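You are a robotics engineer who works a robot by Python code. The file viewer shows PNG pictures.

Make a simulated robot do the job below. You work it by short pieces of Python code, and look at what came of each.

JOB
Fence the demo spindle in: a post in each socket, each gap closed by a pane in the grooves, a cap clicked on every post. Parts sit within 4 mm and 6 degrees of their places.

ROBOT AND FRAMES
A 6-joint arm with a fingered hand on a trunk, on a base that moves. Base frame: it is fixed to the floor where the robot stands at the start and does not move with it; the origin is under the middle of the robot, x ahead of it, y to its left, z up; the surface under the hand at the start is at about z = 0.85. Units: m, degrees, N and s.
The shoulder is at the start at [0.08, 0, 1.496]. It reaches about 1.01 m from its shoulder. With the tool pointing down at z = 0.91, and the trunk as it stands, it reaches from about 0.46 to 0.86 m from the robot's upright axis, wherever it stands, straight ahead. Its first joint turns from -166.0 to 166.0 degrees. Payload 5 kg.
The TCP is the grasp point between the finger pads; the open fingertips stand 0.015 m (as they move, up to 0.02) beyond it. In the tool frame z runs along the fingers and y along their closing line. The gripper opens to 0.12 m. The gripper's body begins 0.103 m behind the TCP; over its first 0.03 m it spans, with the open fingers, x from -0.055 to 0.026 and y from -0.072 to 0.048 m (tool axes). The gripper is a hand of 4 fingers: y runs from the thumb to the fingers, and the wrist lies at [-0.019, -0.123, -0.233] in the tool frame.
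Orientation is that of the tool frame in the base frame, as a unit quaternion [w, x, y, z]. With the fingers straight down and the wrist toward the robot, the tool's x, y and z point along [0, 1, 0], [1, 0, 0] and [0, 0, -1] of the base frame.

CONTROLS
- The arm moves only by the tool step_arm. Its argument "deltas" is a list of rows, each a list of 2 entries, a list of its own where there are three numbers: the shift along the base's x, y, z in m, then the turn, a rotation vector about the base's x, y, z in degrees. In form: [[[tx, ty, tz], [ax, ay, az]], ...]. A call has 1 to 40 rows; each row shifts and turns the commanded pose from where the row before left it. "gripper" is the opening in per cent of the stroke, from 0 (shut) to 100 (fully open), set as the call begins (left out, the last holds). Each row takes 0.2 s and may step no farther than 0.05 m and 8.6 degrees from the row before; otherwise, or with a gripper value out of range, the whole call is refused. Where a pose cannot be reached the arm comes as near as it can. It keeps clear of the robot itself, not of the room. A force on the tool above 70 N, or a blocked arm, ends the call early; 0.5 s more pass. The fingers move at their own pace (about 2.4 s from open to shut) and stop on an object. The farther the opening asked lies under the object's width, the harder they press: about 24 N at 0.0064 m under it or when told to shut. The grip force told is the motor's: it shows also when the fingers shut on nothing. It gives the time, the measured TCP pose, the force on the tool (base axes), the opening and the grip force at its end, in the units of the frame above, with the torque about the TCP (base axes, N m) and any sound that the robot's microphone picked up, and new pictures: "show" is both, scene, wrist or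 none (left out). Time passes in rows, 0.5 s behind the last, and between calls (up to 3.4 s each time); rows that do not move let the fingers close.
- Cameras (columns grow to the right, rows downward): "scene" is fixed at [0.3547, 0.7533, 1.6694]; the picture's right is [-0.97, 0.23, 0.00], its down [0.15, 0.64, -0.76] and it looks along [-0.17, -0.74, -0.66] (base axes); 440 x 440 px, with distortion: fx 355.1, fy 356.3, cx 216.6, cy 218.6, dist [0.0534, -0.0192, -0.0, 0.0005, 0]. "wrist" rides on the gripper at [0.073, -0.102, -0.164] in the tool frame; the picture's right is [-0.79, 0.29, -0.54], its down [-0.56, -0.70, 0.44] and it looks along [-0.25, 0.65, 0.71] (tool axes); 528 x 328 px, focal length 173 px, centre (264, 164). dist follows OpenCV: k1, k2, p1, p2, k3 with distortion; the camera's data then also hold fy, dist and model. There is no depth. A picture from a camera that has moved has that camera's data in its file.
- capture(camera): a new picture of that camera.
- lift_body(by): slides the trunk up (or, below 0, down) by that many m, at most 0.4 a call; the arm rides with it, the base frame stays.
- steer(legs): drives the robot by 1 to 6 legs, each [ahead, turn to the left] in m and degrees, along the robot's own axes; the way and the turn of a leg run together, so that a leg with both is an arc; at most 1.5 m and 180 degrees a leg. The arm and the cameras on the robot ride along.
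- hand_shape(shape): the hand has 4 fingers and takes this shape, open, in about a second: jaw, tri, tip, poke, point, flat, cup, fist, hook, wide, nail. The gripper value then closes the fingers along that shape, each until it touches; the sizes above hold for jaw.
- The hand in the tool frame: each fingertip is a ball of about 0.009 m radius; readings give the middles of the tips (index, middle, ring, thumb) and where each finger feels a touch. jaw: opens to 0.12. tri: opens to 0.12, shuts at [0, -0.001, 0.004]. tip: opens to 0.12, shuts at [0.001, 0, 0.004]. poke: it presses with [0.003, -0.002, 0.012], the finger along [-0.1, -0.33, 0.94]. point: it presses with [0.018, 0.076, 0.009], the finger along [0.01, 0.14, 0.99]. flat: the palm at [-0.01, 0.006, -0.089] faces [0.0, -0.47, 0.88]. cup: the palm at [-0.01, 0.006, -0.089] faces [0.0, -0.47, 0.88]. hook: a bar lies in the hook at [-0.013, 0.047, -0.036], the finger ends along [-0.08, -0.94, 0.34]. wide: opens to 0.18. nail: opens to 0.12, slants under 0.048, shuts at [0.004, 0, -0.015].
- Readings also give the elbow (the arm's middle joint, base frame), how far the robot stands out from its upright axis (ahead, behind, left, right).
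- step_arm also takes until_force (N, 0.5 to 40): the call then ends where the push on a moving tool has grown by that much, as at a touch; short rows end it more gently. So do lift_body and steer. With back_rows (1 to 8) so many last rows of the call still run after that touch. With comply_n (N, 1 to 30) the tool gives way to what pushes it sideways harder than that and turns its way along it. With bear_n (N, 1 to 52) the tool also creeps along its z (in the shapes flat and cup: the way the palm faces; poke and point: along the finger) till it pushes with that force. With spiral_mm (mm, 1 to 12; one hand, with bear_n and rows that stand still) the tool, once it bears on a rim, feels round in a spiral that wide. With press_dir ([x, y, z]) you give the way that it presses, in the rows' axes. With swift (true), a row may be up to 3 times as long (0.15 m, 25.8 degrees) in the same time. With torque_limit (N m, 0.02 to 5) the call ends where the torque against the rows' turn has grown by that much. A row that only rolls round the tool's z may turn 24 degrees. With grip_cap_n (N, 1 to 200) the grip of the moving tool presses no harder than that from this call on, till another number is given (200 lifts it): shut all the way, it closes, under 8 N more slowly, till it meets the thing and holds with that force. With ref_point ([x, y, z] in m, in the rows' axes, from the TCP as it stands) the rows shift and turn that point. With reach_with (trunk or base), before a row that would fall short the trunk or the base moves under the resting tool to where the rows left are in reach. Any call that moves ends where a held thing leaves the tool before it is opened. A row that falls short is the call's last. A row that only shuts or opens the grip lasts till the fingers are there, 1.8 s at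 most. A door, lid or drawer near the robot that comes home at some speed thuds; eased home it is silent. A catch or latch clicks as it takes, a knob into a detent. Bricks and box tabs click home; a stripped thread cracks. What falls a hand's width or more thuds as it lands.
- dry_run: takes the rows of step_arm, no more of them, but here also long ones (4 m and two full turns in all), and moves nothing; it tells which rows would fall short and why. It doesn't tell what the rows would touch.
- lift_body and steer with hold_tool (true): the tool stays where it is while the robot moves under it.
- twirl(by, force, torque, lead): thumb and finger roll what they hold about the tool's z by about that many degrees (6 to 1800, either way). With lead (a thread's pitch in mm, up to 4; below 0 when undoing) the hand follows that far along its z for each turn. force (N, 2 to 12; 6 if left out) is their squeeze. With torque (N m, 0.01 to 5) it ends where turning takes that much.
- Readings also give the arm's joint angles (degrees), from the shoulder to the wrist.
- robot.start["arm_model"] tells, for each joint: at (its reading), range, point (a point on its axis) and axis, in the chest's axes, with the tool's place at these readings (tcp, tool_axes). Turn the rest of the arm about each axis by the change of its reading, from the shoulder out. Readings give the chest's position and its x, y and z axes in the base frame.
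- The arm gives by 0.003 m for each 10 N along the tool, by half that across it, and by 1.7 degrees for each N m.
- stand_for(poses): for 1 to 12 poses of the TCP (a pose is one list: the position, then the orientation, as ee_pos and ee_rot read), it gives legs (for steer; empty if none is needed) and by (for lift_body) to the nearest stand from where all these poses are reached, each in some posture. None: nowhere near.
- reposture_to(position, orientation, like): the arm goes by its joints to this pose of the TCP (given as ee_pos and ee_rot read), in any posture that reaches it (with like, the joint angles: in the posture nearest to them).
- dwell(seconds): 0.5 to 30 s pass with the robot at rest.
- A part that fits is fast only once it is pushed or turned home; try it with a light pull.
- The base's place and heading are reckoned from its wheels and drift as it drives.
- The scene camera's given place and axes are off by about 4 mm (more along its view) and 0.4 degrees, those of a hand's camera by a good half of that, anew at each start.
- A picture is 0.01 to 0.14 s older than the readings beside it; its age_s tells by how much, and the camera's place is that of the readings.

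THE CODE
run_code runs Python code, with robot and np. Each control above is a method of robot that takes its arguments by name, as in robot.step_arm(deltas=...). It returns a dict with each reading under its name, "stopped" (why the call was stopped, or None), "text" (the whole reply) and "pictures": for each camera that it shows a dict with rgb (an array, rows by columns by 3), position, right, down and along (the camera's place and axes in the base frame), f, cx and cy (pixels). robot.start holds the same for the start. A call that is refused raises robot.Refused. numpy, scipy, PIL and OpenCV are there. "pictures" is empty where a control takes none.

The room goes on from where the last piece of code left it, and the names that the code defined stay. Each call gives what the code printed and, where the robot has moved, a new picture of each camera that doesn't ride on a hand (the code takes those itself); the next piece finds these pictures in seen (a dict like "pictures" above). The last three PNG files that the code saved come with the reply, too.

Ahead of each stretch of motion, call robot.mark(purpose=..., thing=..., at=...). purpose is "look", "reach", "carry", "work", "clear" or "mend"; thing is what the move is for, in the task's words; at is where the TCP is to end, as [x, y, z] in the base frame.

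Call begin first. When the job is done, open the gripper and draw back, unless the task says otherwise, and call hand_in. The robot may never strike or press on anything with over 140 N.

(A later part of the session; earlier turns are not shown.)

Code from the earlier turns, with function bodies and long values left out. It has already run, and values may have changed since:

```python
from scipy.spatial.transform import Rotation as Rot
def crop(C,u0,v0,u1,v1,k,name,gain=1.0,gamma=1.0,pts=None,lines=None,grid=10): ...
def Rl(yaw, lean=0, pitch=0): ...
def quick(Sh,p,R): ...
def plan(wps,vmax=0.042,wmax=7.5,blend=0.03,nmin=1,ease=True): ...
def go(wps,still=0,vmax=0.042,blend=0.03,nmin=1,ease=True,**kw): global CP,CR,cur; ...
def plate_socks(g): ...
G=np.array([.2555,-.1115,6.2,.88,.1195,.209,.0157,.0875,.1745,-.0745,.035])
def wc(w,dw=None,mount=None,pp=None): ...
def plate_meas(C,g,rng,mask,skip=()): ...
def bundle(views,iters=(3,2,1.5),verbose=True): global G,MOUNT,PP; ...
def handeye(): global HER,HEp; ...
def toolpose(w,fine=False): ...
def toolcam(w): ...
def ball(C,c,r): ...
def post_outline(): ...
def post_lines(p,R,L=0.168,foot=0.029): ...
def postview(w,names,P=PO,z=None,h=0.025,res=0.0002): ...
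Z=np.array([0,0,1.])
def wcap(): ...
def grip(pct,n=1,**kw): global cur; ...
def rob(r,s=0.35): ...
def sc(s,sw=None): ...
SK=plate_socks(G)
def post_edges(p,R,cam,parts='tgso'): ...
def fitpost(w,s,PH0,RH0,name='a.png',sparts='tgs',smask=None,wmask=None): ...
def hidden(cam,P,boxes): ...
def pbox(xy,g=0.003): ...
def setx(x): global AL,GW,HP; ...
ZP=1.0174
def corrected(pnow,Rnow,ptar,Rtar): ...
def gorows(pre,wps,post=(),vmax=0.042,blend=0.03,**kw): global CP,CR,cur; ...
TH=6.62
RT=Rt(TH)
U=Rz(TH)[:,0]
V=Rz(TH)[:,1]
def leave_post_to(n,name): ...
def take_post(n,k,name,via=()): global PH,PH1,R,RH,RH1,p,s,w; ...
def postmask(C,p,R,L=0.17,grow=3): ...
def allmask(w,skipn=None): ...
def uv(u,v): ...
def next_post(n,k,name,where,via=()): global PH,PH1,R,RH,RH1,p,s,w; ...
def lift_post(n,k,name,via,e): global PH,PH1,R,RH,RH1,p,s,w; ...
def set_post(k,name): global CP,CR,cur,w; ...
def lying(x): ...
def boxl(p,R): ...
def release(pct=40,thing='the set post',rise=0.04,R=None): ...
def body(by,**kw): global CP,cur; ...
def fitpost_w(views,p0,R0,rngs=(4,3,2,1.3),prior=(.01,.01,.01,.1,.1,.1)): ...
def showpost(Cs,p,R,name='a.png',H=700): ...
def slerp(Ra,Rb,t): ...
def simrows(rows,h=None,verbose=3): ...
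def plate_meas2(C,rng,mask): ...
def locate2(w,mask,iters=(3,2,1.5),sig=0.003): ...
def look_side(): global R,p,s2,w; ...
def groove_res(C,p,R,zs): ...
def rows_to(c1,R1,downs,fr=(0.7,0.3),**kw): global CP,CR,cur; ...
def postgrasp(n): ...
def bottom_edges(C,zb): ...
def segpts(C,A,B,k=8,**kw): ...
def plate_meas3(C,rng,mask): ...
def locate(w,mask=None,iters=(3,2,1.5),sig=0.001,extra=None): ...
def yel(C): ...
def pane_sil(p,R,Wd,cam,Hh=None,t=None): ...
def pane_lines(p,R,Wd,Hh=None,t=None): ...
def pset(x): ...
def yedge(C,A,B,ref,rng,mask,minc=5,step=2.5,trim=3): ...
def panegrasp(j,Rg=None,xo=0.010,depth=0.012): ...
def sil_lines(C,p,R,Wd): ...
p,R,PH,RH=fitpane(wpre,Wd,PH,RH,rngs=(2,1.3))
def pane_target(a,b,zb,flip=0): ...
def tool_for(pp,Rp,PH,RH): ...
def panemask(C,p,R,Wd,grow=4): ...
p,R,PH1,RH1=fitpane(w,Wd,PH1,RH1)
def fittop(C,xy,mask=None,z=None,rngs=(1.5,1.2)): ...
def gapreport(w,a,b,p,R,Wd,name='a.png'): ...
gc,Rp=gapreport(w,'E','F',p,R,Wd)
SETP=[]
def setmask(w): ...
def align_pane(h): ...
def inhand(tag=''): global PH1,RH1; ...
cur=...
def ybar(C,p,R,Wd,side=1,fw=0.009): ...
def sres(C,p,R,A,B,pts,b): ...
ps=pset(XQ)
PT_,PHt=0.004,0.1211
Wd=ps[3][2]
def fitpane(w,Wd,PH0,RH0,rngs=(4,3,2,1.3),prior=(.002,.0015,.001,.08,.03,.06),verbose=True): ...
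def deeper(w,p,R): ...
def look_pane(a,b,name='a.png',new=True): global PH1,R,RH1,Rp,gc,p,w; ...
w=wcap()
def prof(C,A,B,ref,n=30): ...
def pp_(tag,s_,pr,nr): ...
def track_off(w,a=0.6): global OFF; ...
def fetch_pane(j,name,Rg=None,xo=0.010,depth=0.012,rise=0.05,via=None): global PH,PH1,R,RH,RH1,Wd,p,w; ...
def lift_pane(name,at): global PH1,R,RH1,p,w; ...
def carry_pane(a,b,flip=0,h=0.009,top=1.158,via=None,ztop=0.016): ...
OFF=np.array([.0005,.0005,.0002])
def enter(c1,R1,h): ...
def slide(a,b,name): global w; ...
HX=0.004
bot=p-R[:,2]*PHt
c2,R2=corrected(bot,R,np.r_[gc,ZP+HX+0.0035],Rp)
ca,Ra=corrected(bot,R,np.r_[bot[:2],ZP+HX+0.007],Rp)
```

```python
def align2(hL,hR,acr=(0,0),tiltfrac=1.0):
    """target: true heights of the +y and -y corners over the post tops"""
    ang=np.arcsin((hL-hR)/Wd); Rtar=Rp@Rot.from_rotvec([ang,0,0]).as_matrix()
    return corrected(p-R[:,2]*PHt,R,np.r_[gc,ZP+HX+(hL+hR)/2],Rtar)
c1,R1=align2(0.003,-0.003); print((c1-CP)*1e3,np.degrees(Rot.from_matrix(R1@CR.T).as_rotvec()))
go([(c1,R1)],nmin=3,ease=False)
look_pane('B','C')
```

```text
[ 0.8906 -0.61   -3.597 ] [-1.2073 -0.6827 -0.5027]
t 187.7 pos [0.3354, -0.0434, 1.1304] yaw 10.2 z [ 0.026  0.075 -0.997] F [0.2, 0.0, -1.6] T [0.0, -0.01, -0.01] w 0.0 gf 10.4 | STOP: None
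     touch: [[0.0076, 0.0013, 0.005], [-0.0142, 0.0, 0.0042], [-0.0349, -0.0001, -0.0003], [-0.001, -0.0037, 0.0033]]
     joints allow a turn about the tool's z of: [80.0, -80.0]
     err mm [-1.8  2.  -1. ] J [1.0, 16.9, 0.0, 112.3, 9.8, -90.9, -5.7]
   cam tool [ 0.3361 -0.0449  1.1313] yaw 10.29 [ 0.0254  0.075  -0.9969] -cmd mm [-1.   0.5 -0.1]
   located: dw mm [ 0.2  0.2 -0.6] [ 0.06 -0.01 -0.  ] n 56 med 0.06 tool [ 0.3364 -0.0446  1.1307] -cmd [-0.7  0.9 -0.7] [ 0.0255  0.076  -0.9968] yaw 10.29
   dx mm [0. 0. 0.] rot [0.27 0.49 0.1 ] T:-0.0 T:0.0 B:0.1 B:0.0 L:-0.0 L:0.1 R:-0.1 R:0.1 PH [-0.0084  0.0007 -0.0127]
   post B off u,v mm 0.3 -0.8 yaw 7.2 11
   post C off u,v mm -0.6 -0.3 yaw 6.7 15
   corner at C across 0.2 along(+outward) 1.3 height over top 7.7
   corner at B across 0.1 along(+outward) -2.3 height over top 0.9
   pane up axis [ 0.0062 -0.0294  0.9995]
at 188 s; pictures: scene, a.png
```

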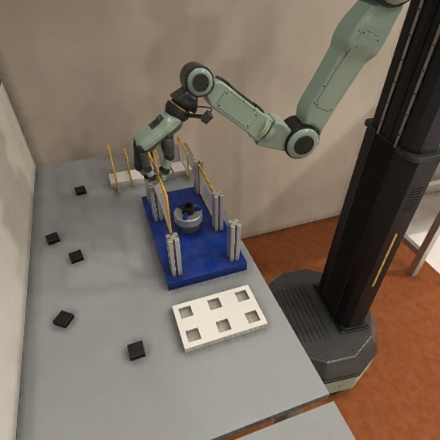

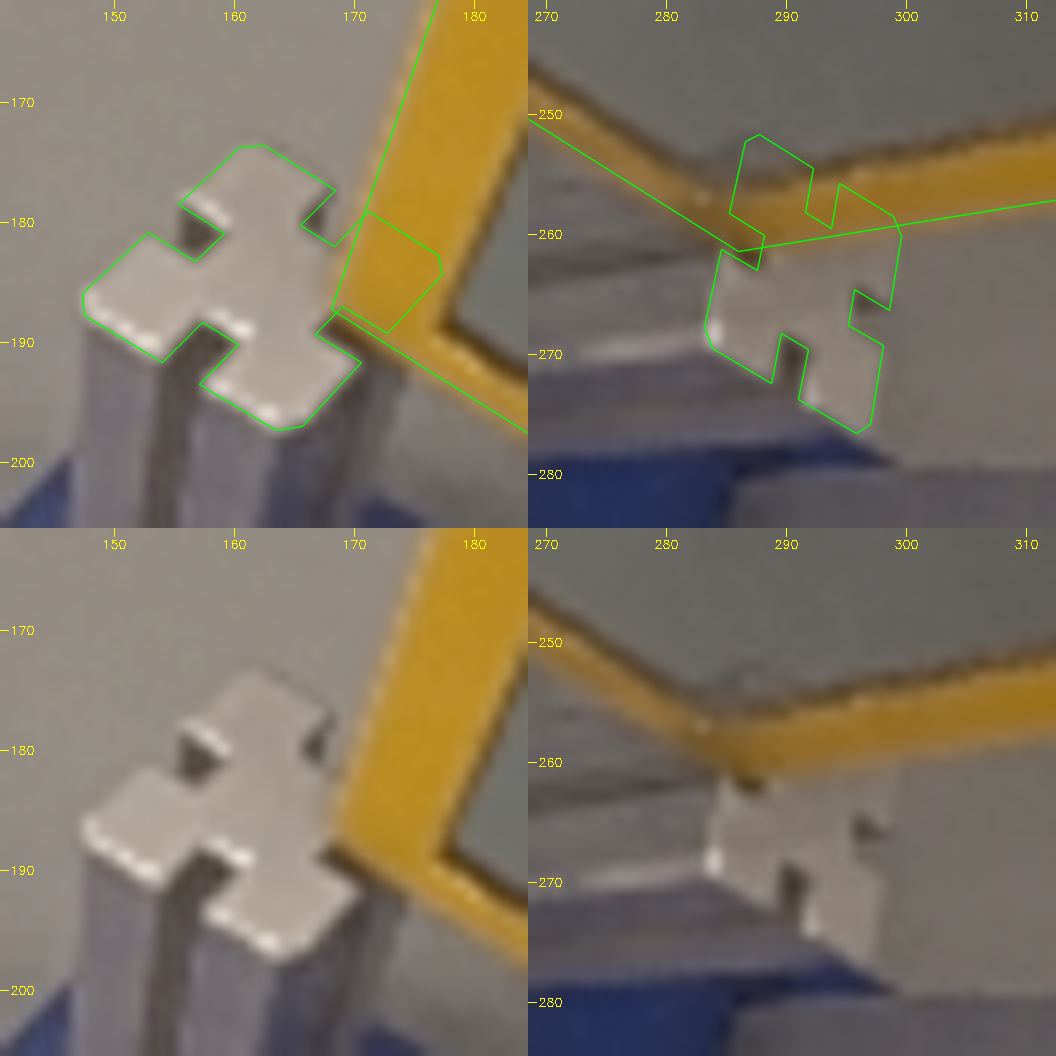

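```python
c1,R1=align2(0.003,-0.004); c2,R2=align2(-0.006,-0.008)
go([(c1,R1),(c2,R2)],vmax=0.002,blend=0.0,ease=False,until_force=3)
look_pane('B','C')
```

```text
t 189.1 pos [0.3352, -0.0441, 1.124] yaw 10.3 z [ 0.029  0.057 -0.998] F [0.8, -0.8, -0.8] T [0.0, 0.0, 0.02] w 0.0 gf 9.3 | STOP: None
     touch: [[0.0072, 0.0011, 0.0055], [-0.0143, -0.0007, 0.0042], [-0.0345, -0.0015, -0.0002], [-0.0017, -0.0028, 0.0042]]
     joints allow a turn about the tool's z of: [80.0, -80.0]
     err mm [-1.5  0.8  0. ] J [0.4, 16.2, 0.0, 112.0, 8.6, -89.7, -6.1]
   cam tool [ 0.3363 -0.0431  1.1225] yaw 10.35 [ 0.0285  0.0582 -0.9979] -cmd mm [-0.4  1.8 -1.5]
   located: dw mm [ 0.1 -0.2 -0.3] [-0.01 -0.   -0.01] n 59 med 0.06 tool [ 0.3364 -0.0433  1.1222] -cmd [-0.3  1.6 -1.8] [ 0.0285  0.058  -0.9979] yaw 10.34
   dx mm [-0.1 -0.   0. ] rot [-0.03  0.06  0.  ] T:-0.0 T:0.0 B:0.1 B:0.0 L:-0.0 L:0.1 R:-0.1 R:0.1 PH [-0.0084  0.0007 -0.0126]
   post B off u,v mm 0.2 -0.1 yaw 6.8 11
   post C off u,v mm -0.6 -0.3 yaw 6.3 14
   corner at C across 0.5 along(+outward) 0.6 height over top -2.7
   corner at B across 0.3 along(+outward) -0.9 height over top -5.6
   pane up axis [ 0.0028 -0.0125  0.9999]
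at 189 s; pictures: scene, a.png
```

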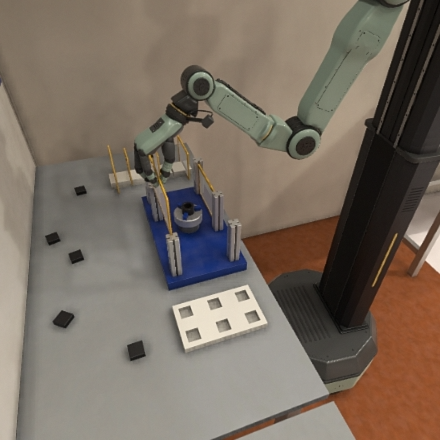

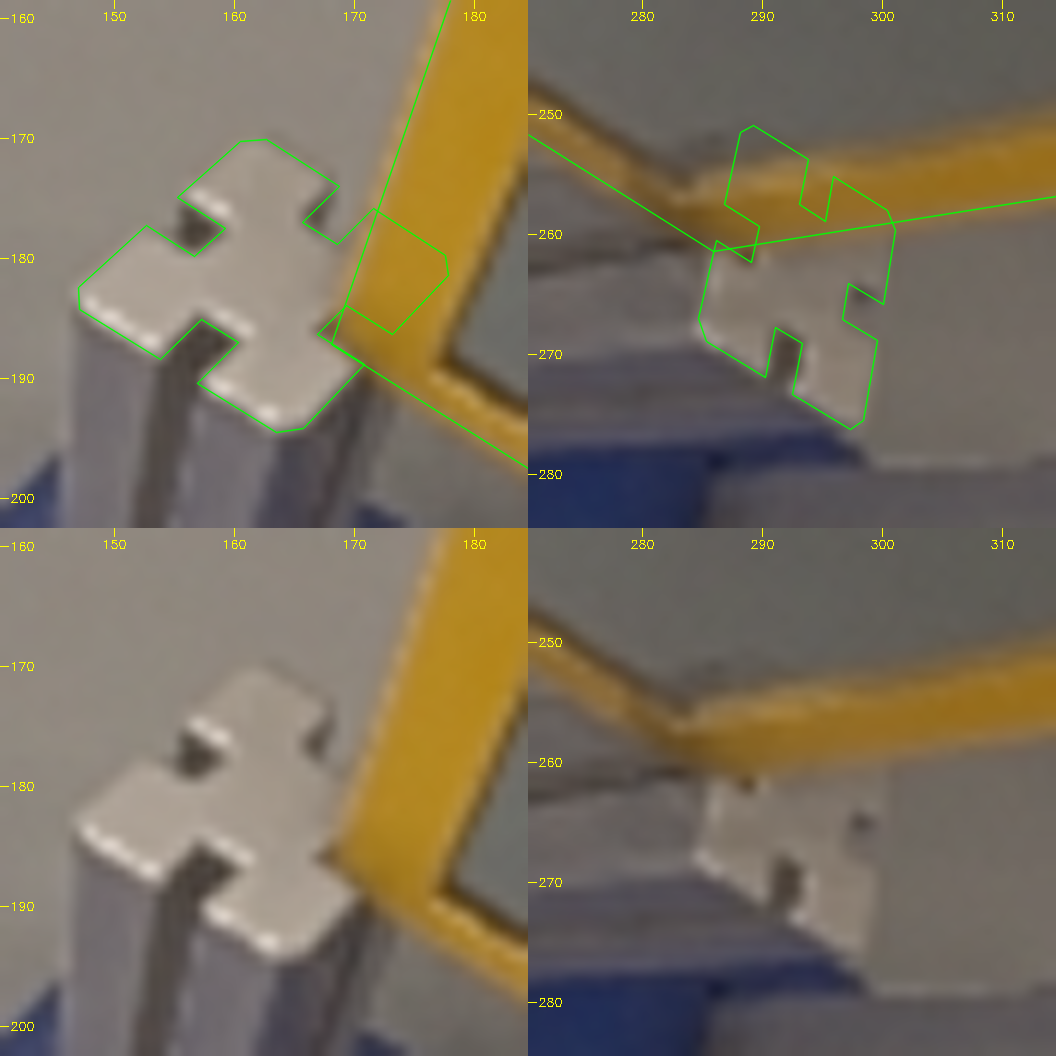

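```python
def slide(a,b,name):
    global w
    bot=p-R[:,2]*PHt; d=bot[2]-0.8801-HX
    c1,R1=corrected(p,R,np.r_[gc,p[2]],Rp)
    robot.mark(purpose='work',thing='slide the '+name+' down its grooves',at=(c1-d*Z).tolist())
    r=gorows([],[(c1-0.025*Z,R1),(c1-(d-0.012)*Z,R1)],post=[-0.005*Z,-0.004*Z,-0.003*Z,-0.002*Z,-0.001*Z,0*Z,0*Z],vmax=0.013,blend=0.005)
    w=wcap(); locate(w,allmask(w)|setmask(w)|panemask(wc(w),np.r_[gc,1.004],Rp,Wd)); pt,Rt_=toolpose(w,True); top=pt+Rt_@PH1; print('pane top by hand pose',top)
    C=wc(w,w['dw']); Ls=sil_lines(C,np.r_[gc,0.8801+HX+PHt],Rp,Wd)
    crop(C,120,90,390,310,5,'b.png',gamma=0.8,grid=20,lines=Ls)
    return top[2]<1.0062
slide('B','C','23 cm pane')
```

```text
t 192.8 pos [0.3344, -0.0449, 0.9929] yaw 10.3 z [ 0.034  0.047 -0.998] F [0.1, -1.1, 4.3] T [-0.03, 0.0, 0.02] w 0.0 gf 10.2 | STOP: None
     mean force: [0.19, -0.04, 3.56]
     touch: [[0.0077, 0.0006, 0.0047], [-0.0126, 0.0005, 0.0032], [-0.035, -0.002, 0.0006], [-0.0002, -0.0025, 0.005]]
     joints allow a turn about the tool's z of: [130.0, -140.0]
     err mm [-1.6 -0.6  1.2] J [0.0, 9.3, 0.0, 98.0, 8.5, -68.7, -9.3]
   cam tool [ 0.3356 -0.0432  0.9937] yaw 10.35 [ 0.0354  0.0479 -0.9982] -cmd mm [-0.4  1.1  2. ]
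   located: dw mm [ 0.  -0.3 -1.3] [0.04 0.01 0.05] n 57 med 0.06 tool [ 0.3356 -0.0433  0.9924] -cmd [-0.4  1.   0.7] [ 0.0351  0.0487 -0.9982] yaw 10.40
pane top by hand pose [ 0.3374 -0.052   1.0047]
at 193 s; pictures: scene, b.png
```

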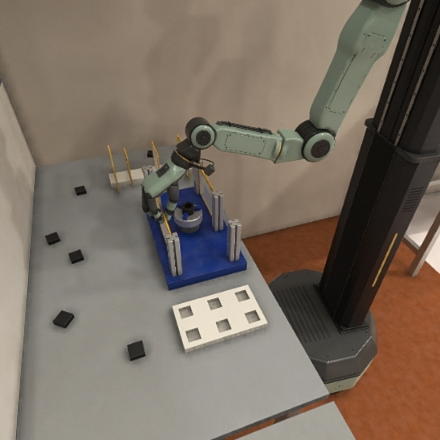

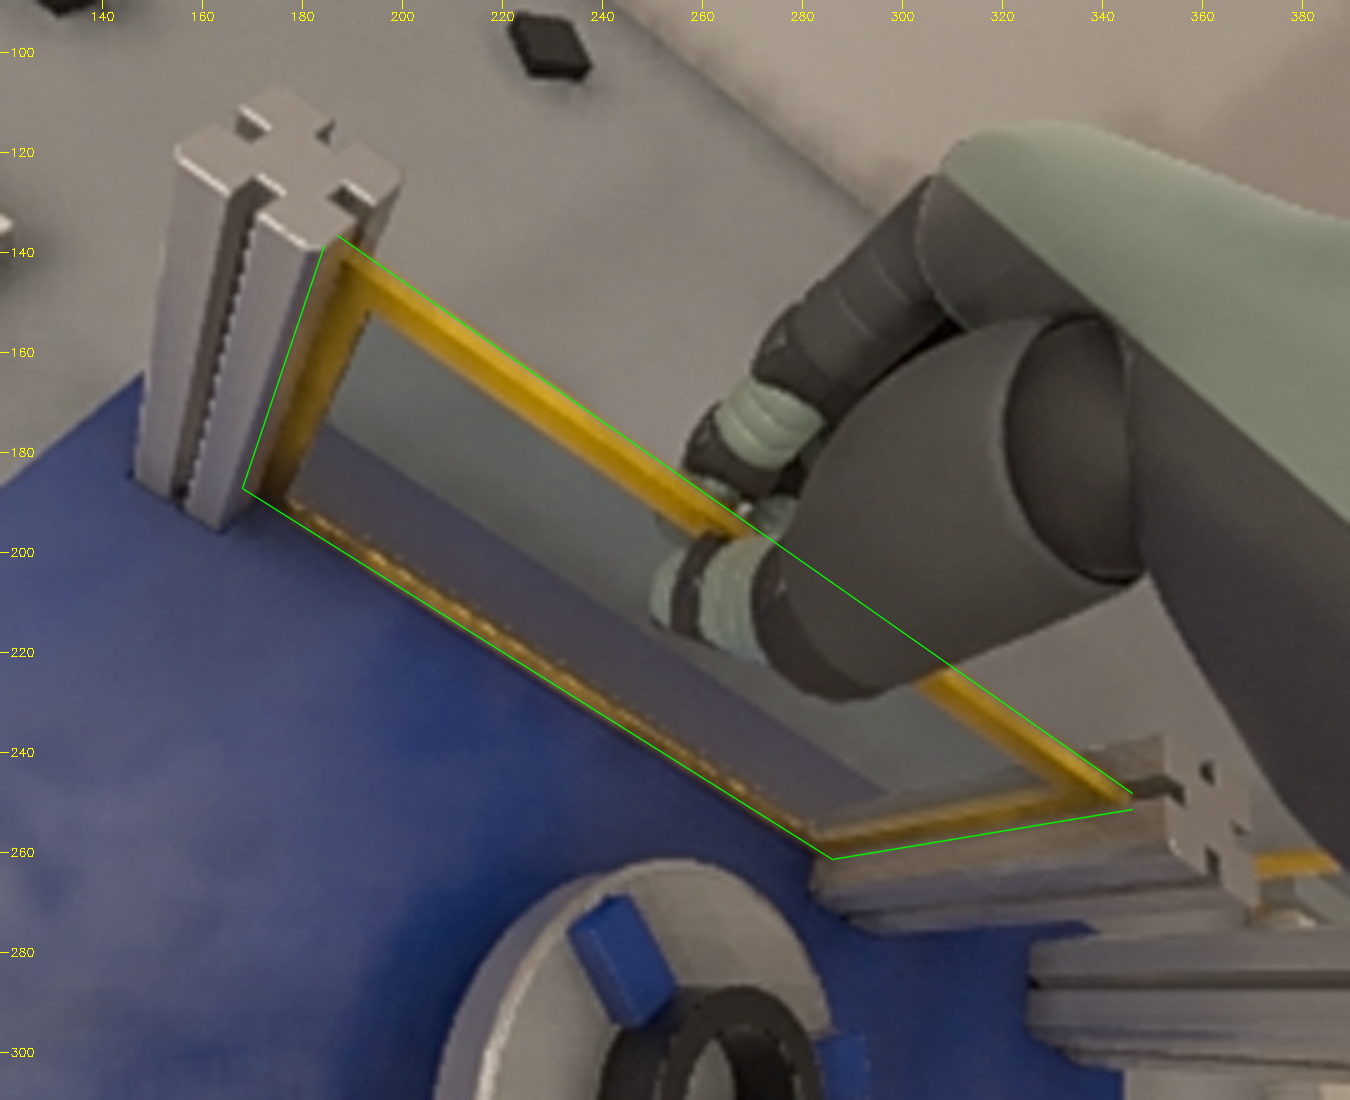

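```python
SETP.append(('B','C'))
Sh=np.array(cur['chest position'])+0.08*np.array(cur['chest axes'][0]); print(Sh)
def qk(p,R,h=None):
    e,wp,ez=quick(np.r_[Sh[:2],h or Sh[2]],p,R); return '%d/%d'%(e,wp)
for h in (1.55,1.50):
    print(h,'p2',qk(ps[2][0]+.0135*V-.012*Z,RT,h),'p4',qk(ps[4][0]+.01*V-.012*Z,RT,h),'p1',[qk(ps[1][0]+.01*V-.02*Z,Rl(TH,l),h) for l in (10,15,20,25)],'p6',[qk(ps[6][0]+.01*V-.02*Z,Rl(TH,l),h) for l in (0,-10,-20)])
    m_=lambda a,b,z:np.r_[(SK[a]+SK[b])/2,z]
    print('   AB',qk(m_('A','B',1.15),RT,h),'DE',[qk(m_('D','E',z),RT,h) for z in(1.135,1.15)],'CD',[qk(m_('C','D',1.14),Rl(TH+93,l),h) for l in (5,10,15,20,25)],'FA',[qk(m_('F','A',1.14),Rl(TH-87,l),h) for l in (0,-5,-10,-15)])
```

```text
[-0.2312 -0.1016  1.5511]
1.55 p2 -10/0 p4 59/62 p1 ['-12/0', '-11/0', '-10/0', '-10/0'] p6 ['76/72', '66/76', '52/79']
   AB 104/88 DE ['140/94', '142/97'] CD ['104/113', '108/111', '112/108', '115/104', '118/100'] FA ['107/106', '111/103', '114/100', '117/96']
1.5 p2 38/54 p4 68/69 p1 ['-10/0', '29/37', '36/37', '40/35'] p6 ['83/79', '74/83', '62/86']
   AB 107/95 DE ['145/105', '146/109'] CD ['107/119', '111/116', '115/113', '119/110', '122/107'] FA ['111/112', '114/109', '117/106', '120/103']
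at 193 s; pictures: none, as the robot has not moved
```

```python
def fetch_pane(j,name,Rg=None,xo=0.010,depth=0.012,rise=0.05,via=None,trunk=0,zc=1.075):
    global Wd,PH,RH,PH1,RH1,w,p,R
    Rg=RT if Rg is None else Rg
    g=ps[j][0]+xo*V-depth*Z-0.0012*U-OFF
    go([(CP+rise*Z,None)],vmax=0.022)
    robot.mark(purpose='reach',thing=name,at=g.tolist())
    d=g-CP; d[2]=0; d/=np.linalg.norm(d)
    wps=[(np.r_[CP[:2],zc]+0.02*d,CR)]+(via or [])+[(np.r_[g[:2],zc]-0.03*d,Rg)]
    wps+=[(g+trunk*Z,Rg)] if trunk else [(np.r_[g[:2],1.03],Rg),(np.r_[g[:2],g[2]+0.036],Rg)]
    rows,_,_=plan(wps+([] if trunk else [(g,Rg)])); t=robot.dry_run(deltas=rows)['text']
    if not t.startswith('every'): print(t); return False
    if trunk:
        r=go(wps,blend=0.025,gripper=22); r=body(-trunk)
    else: r=gorows([],wps,post=[-0.012*Z,-0.012*Z,-0.008*Z,-0.004*Z],blend=0.025,gripper=22)
    w=wcap(); locate(w,allmask(w)|setmask(w)); pt,Rt_=toolpose(w,True)
    Wd=ps[j][2]; PH=Rt_.T@(ps[j][0]-pt); RH=Rt_.T@ps[j][1]; print('pane in tool',PH)
    p,R,PH1,RH1=fitpane(w,Wd,PH,RH,rngs=(2,1.3))
    C=wc(w,w['dw']); crop(C,130,100,380,300,5,'a.png',gamma=0.8,grid=20,lines=sil_lines(C,p,R,Wd))
    if r['stopped'] or abs(PH1[1]-.0015)>0.003: print('CHECK'); return False
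    r=grip(0,grip_cap_n=10)
    return True
OFF=np.array([0,.0003,-.0004])
if release(pct=22,thing='the set pane',rise=0.05):
    if fetch_pane(2,'8 cm pane',xo=0.0135,trunk=0.07): lift_pane('8 cm pane to the short far gap',np.r_[(SK['B']+SK['A'])/2,0.99].tolist())
```

```text
t 195.2 pos [0.3344, -0.0449, 0.993] yaw 10.3 z [ 0.035  0.049 -0.998] F [-0.9, 0.0, -0.6] T [0.01, 0.03, 0.07] w 0.0242 gf 0.0 | STOP: None
     mean force: [0.0, -0.05, 0.38]
     joints allow a turn about the tool's z of: [130.0, -150.0]
     tips [[0.0083, 0.0222, 0.0053], [-0.0141, 0.022, 0.0046], [-0.0349, 0.0223, 0.0006], [0.0004, -0.0233, 0.0043]]
t 196.4 pos [0.3349, -0.0451, 1.0409] yaw 10.3 z [ 0.035  0.049 -0.998] F [0.4, -0.5, -0.6] T [0.01, 0.0, -0.01] w 0.0243 gf 0.1 | STOP: None
     joints allow a turn about the tool's z of: [100.0, -110.0]
     err mm [-1.1 -0.8 -0.8] J [0.1, 10.9, 0.0, 104.2, 8.2, -76.5, -8.1]
t 199.5 pos [0.4316, -0.4486, 1.0321] yaw 6.6 z [-0.006 -0.    -1.   ] F [0.1, 0.3, -1.4] T [-0.01, -0.02, -0.01] w 0.0243 gf 0.1 | STOP: None
     joints allow a turn about the tool's z of: [100.0, -10.0]
     err mm [-1.2  0.8 -3.2] J [35.8, 47.1, 0.0, 43.4, 26.2, -64.1, -47.8]
t 200.9 pos [0.4321, -0.4482, 0.9633] yaw 6.6 z [-0.005 -0.003 -1.   ] F [-0.3, -0.3, -0.4] T [-0.01, 0.02, 0.0] w 0.0243 gf 0.2 | STOP: None
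     err mm [-0.7  1.2 -2. ] J [35.7, 46.9, 0.0, 43.9, 26.1, -64.1, -47.6] chest [-0.3106, -0.1017, 1.4804]
   cam tool [ 0.4316 -0.4481  0.9629] yaw 6.70 [-0.0052 -0.0011 -1.    ] -cmd mm [-1.2  1.3 -2.4]
   located: dw mm [ 1.7 -0.4  0.4] [-0.01 -0.1  -0.06] n 60 med 0.06 tool [ 0.4335 -0.4486  0.9635] -cmd [ 0.7  0.8 -1.7] [-0.0034 -0.0014 -1.    ] yaw 6.64
pane in tool [-0.0139  0.0004 -0.0133]
   dx mm [-0.4 -0.3 -0.1] rot [1.08 0.33 0.48] T:0.0 L:0.0 L:-0.1 R:0.1 PH [-0.0143  0.0001 -0.0134]
t 202.6 pos [0.4312, -0.4494, 0.9621] yaw 6.8 z [-0.006 -0.    -1.   ] F [-0.5, -0.4, -0.8] T [-0.04, 0.01, 0.11] w 0.0002 gf 10.3 | STOP: None
     mean force: [-0.03, -0.05, 0.18]
     touch: [[0.0085, 0.0013, 0.0055], [-0.014, -0.0005, 0.0035], [-0.0365, -0.0002, 0.0011], [-0.0007, -0.0036, 0.0024]]
     joints allow a turn about the tool's z of: [100.0, -10.0]
     tips [[0.0075, 0.008, 0.0056], [-0.0155, 0.0082, 0.0041], [-0.036, 0.0068, 0.0013], [0.0003, -0.0101, 0.0036]]
t 204.1 pos [0.4317, -0.4499, 1.0237] yaw 6.5 z [-0.005 -0.003 -1.   ] F [-0.4, 0.2, -0.7] T [-0.01, -0.01, -0.01] w 0.0002 gf 9.8 | STOP: None
     touch: [[0.0086, 0.0017, 0.0056], [-0.0142, -0.0006, 0.005], [-0.0355, -0.0016, 0.0007], [-0.0002, -0.0032, 0.0041]]
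     joints allow a turn about the tool's z of: [110.0, -20.0]
     err mm [-1.1 -0.5 -1.6] J [35.7, 46.9, 0.0, 54.0, 24.5, -73.2, -43.0]
   cam tool [ 0.4336 -0.4489  1.0241] yaw 6.62 [-0.005  -0.0008 -1.    ] -cmd mm [ 0.8  0.5 -1.2]
[[0.0075, 0.008, 0.0056], [-0.0139, 0.0068, 0.0047], [-0.0349, 0.0061, 0.0009], [0.0003, -0.0101, 0.0036]]
   located: dw mm [ 0.2 -0.5 -0.1] [-0.04 -0.02  0.01] n 47 med 0.06 tool [ 0.4339 -0.4495  1.0241] -cmd [ 1.1 -0.1 -1.2] [-0.0047 -0.0015 -1.    ] yaw 6.63
   dx mm [-0.  -0.  -0.5] rot [0.2  0.3  5.08] T:0.1 B:0.0 B:0.1 L:-0.1 L:0.2 R:-0.1 R:0.2 PH [-0.0143  0.0001 -0.0139]
yaw 5.57 tilt 0.97 inplane -0.77
at 204 s; pictures: scene, a.png, b.png
```

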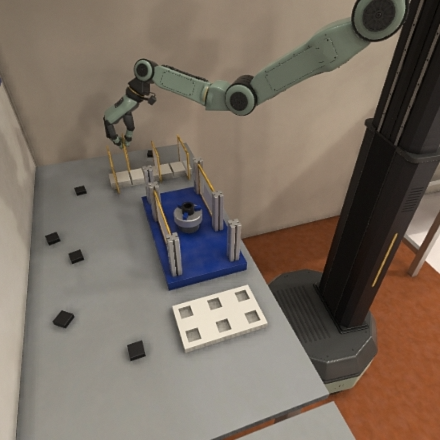

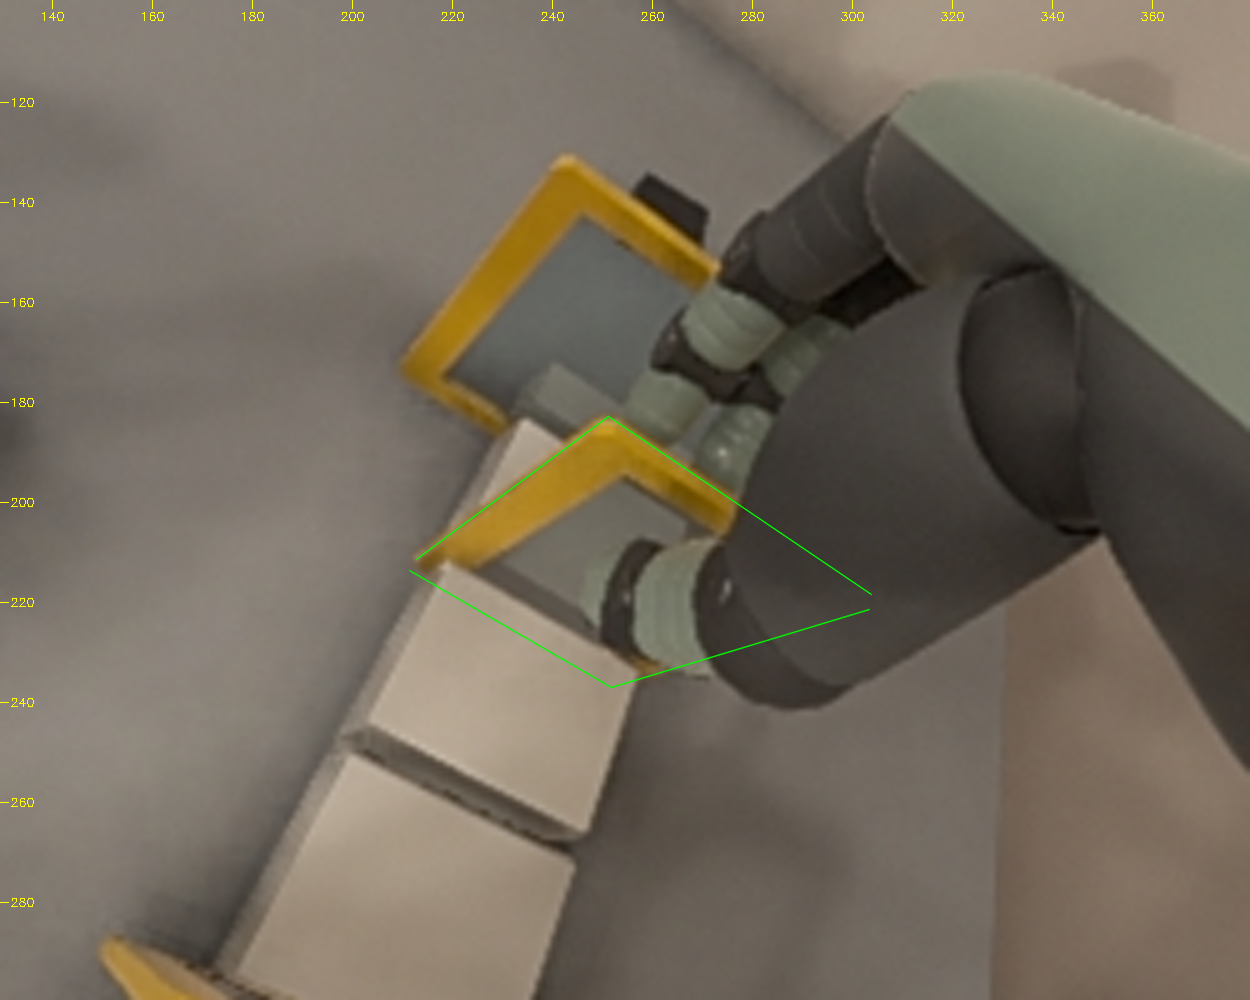

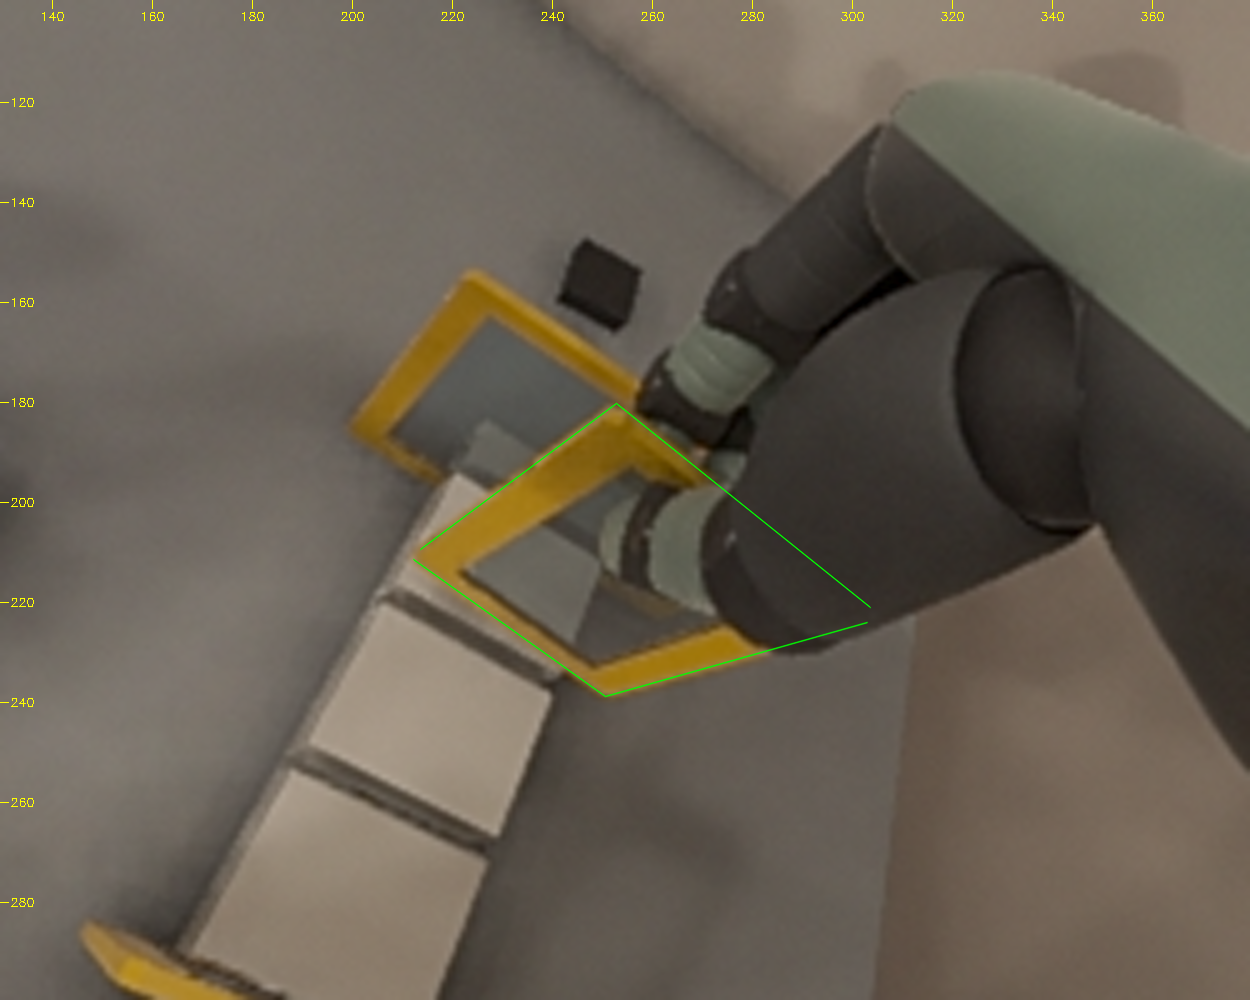

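```python
OFF=np.array([0,.0007,-.0006])
carry_pane('A','B',h=0.011,top=1.16)
c1,R1=align2(0.0025,0.0025); print((c1-CP)*1e3,np.degrees(Rot.from_matrix(R1@CR.T).as_rotvec()))
```

```text
[ 0.3551 -0.2113  1.1354]
J6 min -103.4 elbow max 108.4
least clearance mm 11.0
t 206.6 pos [0.3553, -0.2117, 1.1341] yaw 12.2 z [ 0.02  -0.011 -1.   ] F [0.1, 0.5, -0.9] T [-0.01, -0.01, 0.01] w 0.0002 gf 9.9 | STOP: None
     touch: [[0.0088, 0.0022, 0.0054], [-0.0138, 0.0002, 0.0053], [-0.0351, -0.0016, 0.0009], [0.0, -0.0021, 0.004]]
     joints allow a turn about the tool's z of: [90.0, -50.0]
     err mm [ 0.2  0.3 -1.9] J [18.9, 28.7, 0.0, 108.3, 18.0, -102.1, -21.4]
   cam tool [ 0.3567 -0.2119  1.132 ] yaw 12.30 [ 0.0197 -0.011  -0.9997] -cmd mm [ 1.6  0.  -4.1]
   located: dw mm [0.3 0.7 0. ] [ 0.07 -0.03  0.01] n 30 med 0.06 tool [ 0.3571 -0.211   1.132 ] -cmd [ 1.9  0.9 -4.1] [ 0.0202 -0.0097 -0.9997] yaw 12.31
   dx mm [ 0.   0.1 -0.5] rot [0.38 0.37 0.  ] T:0.0 B:-0.0 B:0.1 L:0.1 L:-0.0 R:0.0 R:-0.0 PH [-0.0143  0.0002 -0.0143]
   post A off u,v mm 0.2 0.2 yaw 7.3 12
   post B off u,v mm -0.1 0.0 yaw 6.6 18
   corner at B across 1.3 along(+outward) 0.5 height over top 8.2
   corner at A across 1.3 along(+outward) -0.7 height over top 7.8
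   pane up axis [ 0.0071 -0.0048  1.    ]
[-2.0465 -0.2242 -1.6185] [-0.2747 -0.4086 -0.0042]
at 207 s; pictures: scene, a.png
```

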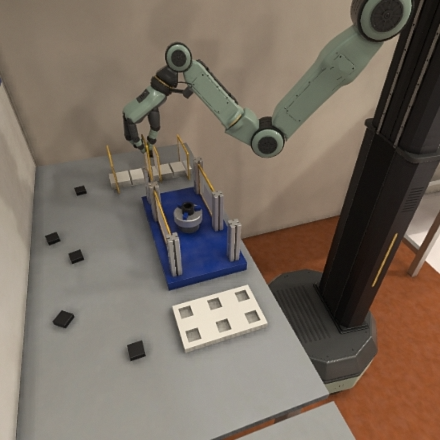

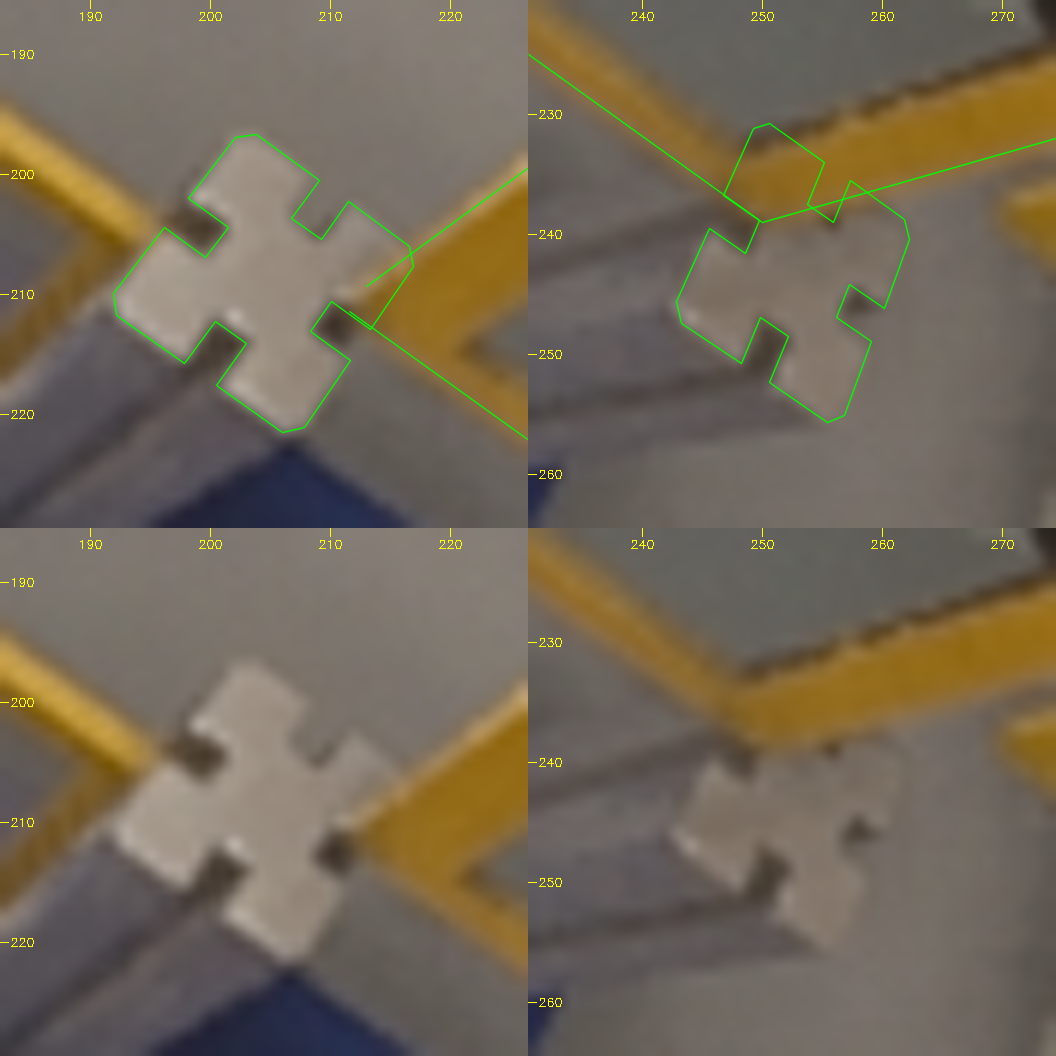

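```python
def try_enter(a,b,acr=0.0,h0=0.0025,h1=-0.005):
    sh=acr*Rp[:,0]*np.sign(Rp[:,0]@CR[:,1])
    c1,R1=align2(h0,h0); c1=c1+sh
    n=int(np.ceil((h0-h1)/0.002)); r=rows_to(c1,R1,[0]+[(h0-h1)/n]*n,until_force=3)
    look_pane(a,b)
    hs=[(p+R@[0,sg*Wd/2,-PHt])[2]-ZP-HX for sg in(1,-1)]
    ok=(not r['stopped']) and max(hs)<-0.0025; print('IN' if ok else 'NOT IN',np.round(hs,4)); return ok
try_enter('A','B',acr=-0.0002)
```

```text
t 208.6 pos [0.3511, -0.2108, 1.1279] yaw 12.4 z [ 0.026 -0.016 -1.   ] F [0.6, 0.2, 0.0] T [0.01, -0.03, 0.01] w 0.0002 gf 10.2 | STOP: stopped in row 7: the force on the tool changed by as much as was asked; the commanded pose now lies on the row's line, as far along as the tool got
     touch: [[0.0082, 0.0026, 0.005], [-0.0129, -0.0009, 0.0055], [-0.0346, -0.0033, -0.0001], [0.0003, -0.0028, 0.0048]]
     joints allow a turn about the tool's z of: [90.0, -50.0]
     stopped in row 7: the force on the tool changed by as much as was asked; the commanded pose now lies on the row's line, as far along as the tool got
   cam tool [ 0.3521 -0.2109  1.1277] yaw 12.31 [ 0.0245 -0.0163 -0.9996] -cmd mm [ 1.  -0.1 -0.2]
   located: dw mm [ 0.3  0.4 -0.7] [ 0.03 -0.02  0.  ] n 30 med 0.06 tool [ 0.3525 -0.2104  1.127 ] -cmd [ 1.4  0.4 -0.9] [ 0.025  -0.0159 -0.9996] yaw 12.31
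   dx mm [ 0.  -0.1 -0.1] rot [ 0.17 -0.2   1.01] T:0.0 B:0.0 B:0.1 L:-0.0 L:0.1 R:0.1 PH [-0.0143  0.0001 -0.0145]
   post A off u,v mm 0.1 0.2 yaw 7.2 11
   post B off u,v mm -0.3 0.1 yaw 6.1 16
   corner at B across -2.2 along(+outward) 0.4 height over top 3.1
   corner at A across -3.8 along(+outward) -0.8 height over top 3.4
   pane up axis [0.0043 0.0049 1.    ]
NOT IN [-0.0009 -0.0006]
at 209 s; pictures: scene, a.png
```

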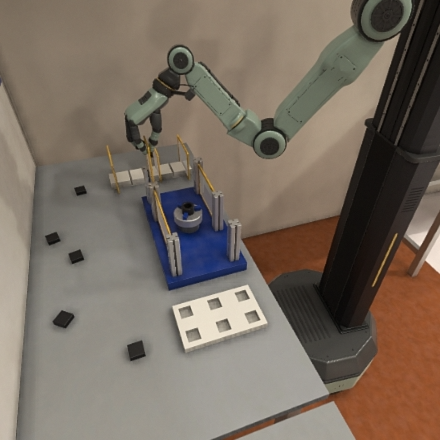

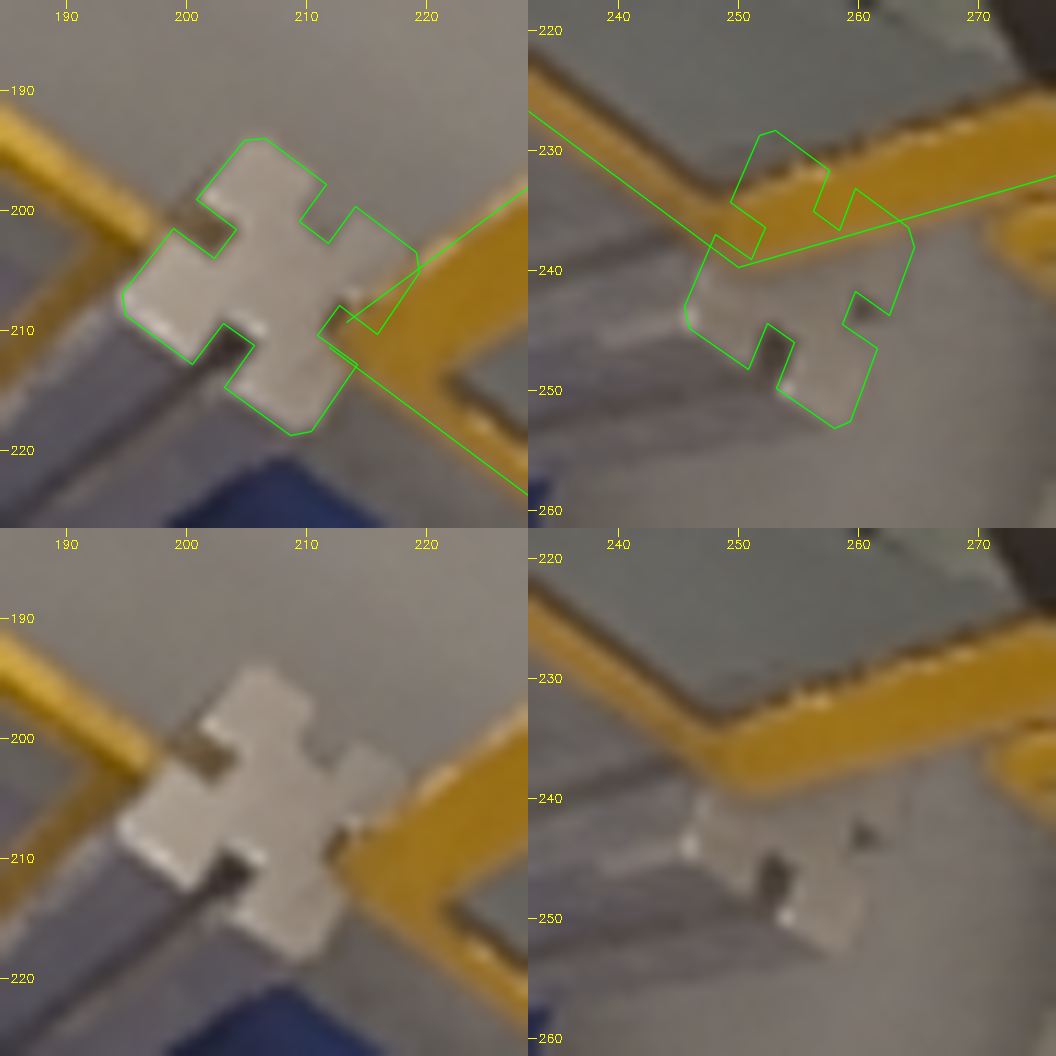

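```python
robot.mark(purpose='mend',thing='8 cm pane, resting on the post tops',at=[0.355,-0.211,1.13])
def hover(a,b,h=0.0025,acr=0.0,pre=()):
    sh=acr*Rp[:,0]*np.sign(Rp[:,0]@CR[:,1]); c1,R1=align2(h,h); print('   corr mm',((c1+sh-CP)*1e3).round(1),np.degrees(Rot.from_matrix(R1@CR.T).as_rotvec()).round(2))
    rows_to(c1+sh,R1,[0],fr=(0.4,0.4,0.2)); look_pane(a,b)
gorows([0.002*Z],[(align2(.0025,.0025))],vmax=0.002); look_pane('A','B')
```

```text
t 209.4 pos [0.3534, -0.2136, 1.1314] yaw 13.2 z [ 0.025 -0.007 -1.   ] F [-0.3, -0.5, -0.4] T [-0.01, 0.0, -0.02] w 0.0002 gf 10.1 | STOP: None
     touch: [[0.0088, 0.0017, 0.0048], [-0.0128, -0.0014, 0.0048], [-0.035, -0.0029, 0.0], [0.0, -0.0036, 0.0038]]
     joints allow a turn about the tool's z of: [90.0, -50.0]
     err mm [ 0.  -1.9  0.2] J [19.4, 28.3, 0.0, 108.3, 19.0, -101.8, -22.4]
   cam tool [ 0.3537 -0.2114  1.1303] yaw 13.24 [ 0.025  -0.0061 -0.9997] -cmd mm [ 0.3  0.3 -0.9]
   located: dw mm [ 0.7 -0.1 -0.4] [-0.04 -0.07  0.  ] n 30 med 0.06 tool [ 0.3545 -0.2116  1.1301] -cmd [ 1.1  0.1 -1.1] [ 0.0261 -0.0067 -0.9996] yaw 13.24
   dx mm [ 0.1 -0.5 -0.4] rot [-0.2  -0.03  0.3 ] T:0.0 B:-0.1 B:0.1 L:0.1 L:0.0 R:0.1 R:0.0 PH [-0.0142 -0.0004 -0.0148]
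   post A off u,v mm -0.0 0.4 yaw 7.2 9
   post B off u,v mm -0.5 0.3 yaw 6.4 18
   corner at B across -0.3 along(+outward) -0.2 height over top 6.8
   corner at A across -1.0 along(+outward) -0.1 height over top 6.5
   pane up axis [-0.0003 -0.0042  1.    ]
at 209 s; pictures: scene, a.png
```

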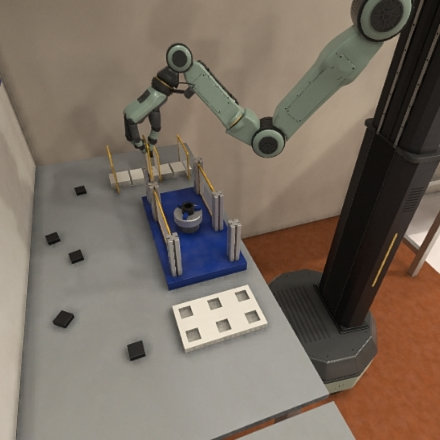

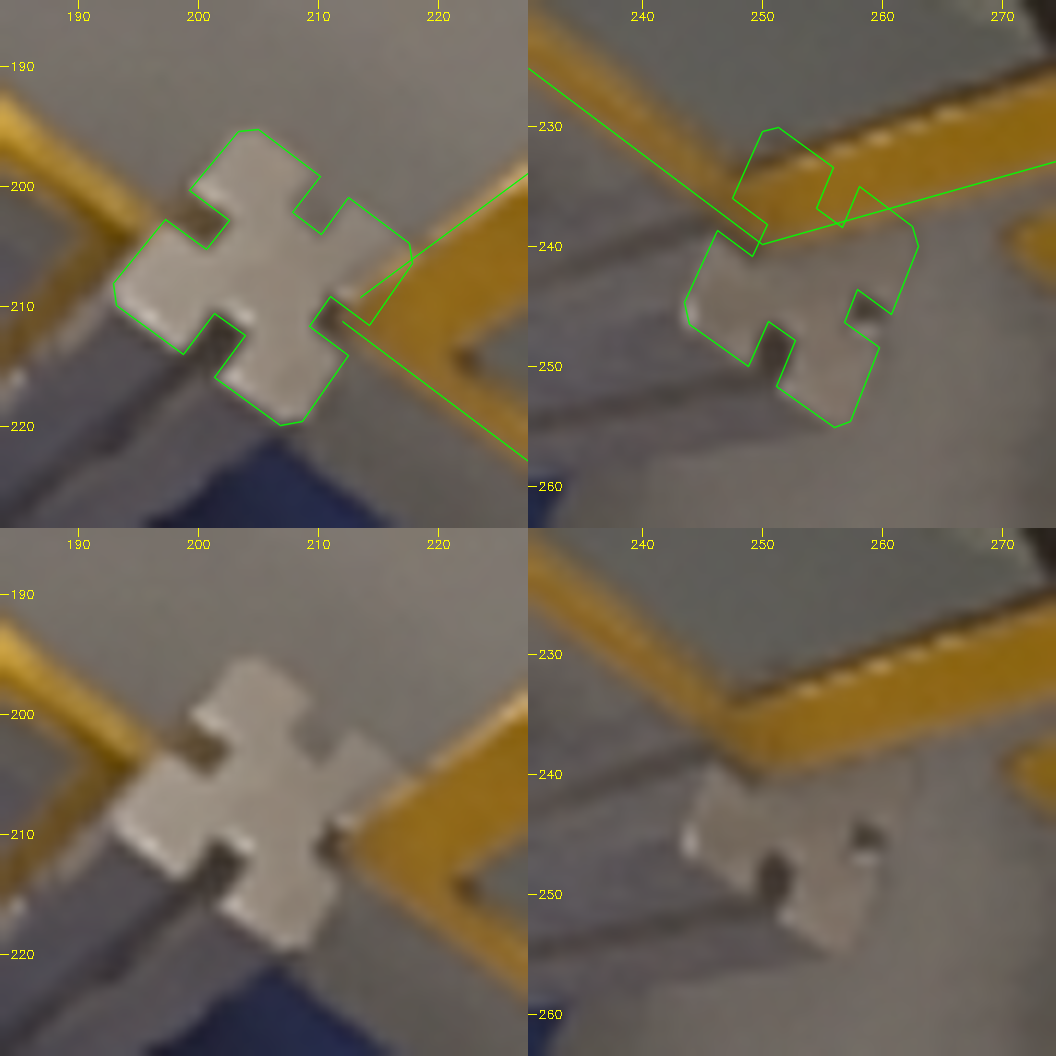

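```python
import inspect
robot.mark(purpose='carry',thing='8 cm pane into the grooves of its gap',at=(CP-0.012*Z).tolist())
ok=try_enter('A','B')
```

```text
t 211.1 pos [0.3542, -0.2124, 1.1244] yaw 13.8 z [ 0.023 -0.013 -1.   ] F [0.2, -0.5, -0.8] T [0.05, 0.02, 0.01] w 0.0002 gf 10.3 | STOP: None
     touch: [[0.0096, 0.0028, 0.0047], [-0.0136, -0.0002, 0.0046], [-0.0352, -0.0031, -0.0004], [0.0006, -0.0024, 0.0041]]
     joints allow a turn about the tool's z of: [90.0, -50.0]
   cam tool [ 0.3536 -0.2127  1.1216] yaw 13.65 [ 0.022  -0.0156 -0.9996] -cmd mm [-0.3 -1.6 -2. ]
   located: dw mm [0.9 0.9 0.9] [ 0.11 -0.1   0.03] n 29 med 0.06 tool [ 0.3548 -0.2114  1.1225] -cmd [ 0.9 -0.3 -1. ] [ 0.0237 -0.0137 -0.9996] yaw 13.69
   dx mm [ 0.2 -0.2 -0.4] rot [-0.05 -0.14 -0.01] T:0.0 B:-0.0 B:0.1 L:0.0 L:0.1 R:-0.0 R:0.0 PH [-0.0139 -0.0006 -0.0152]
   post A off u,v mm -0.3 0.2 yaw 7.2 11
   post B off u,v mm -0.5 0.2 yaw 6.5 17
   corner at B across -0.6 along(+outward) -0.7 height over top -0.7
   corner at A across -0.4 along(+outward) 0.3 height over top -0.3
   pane up axis [0.0007 0.0052 1.    ]
IN [-0.0047 -0.0043]
at 211 s; pictures: scene, a.png
```

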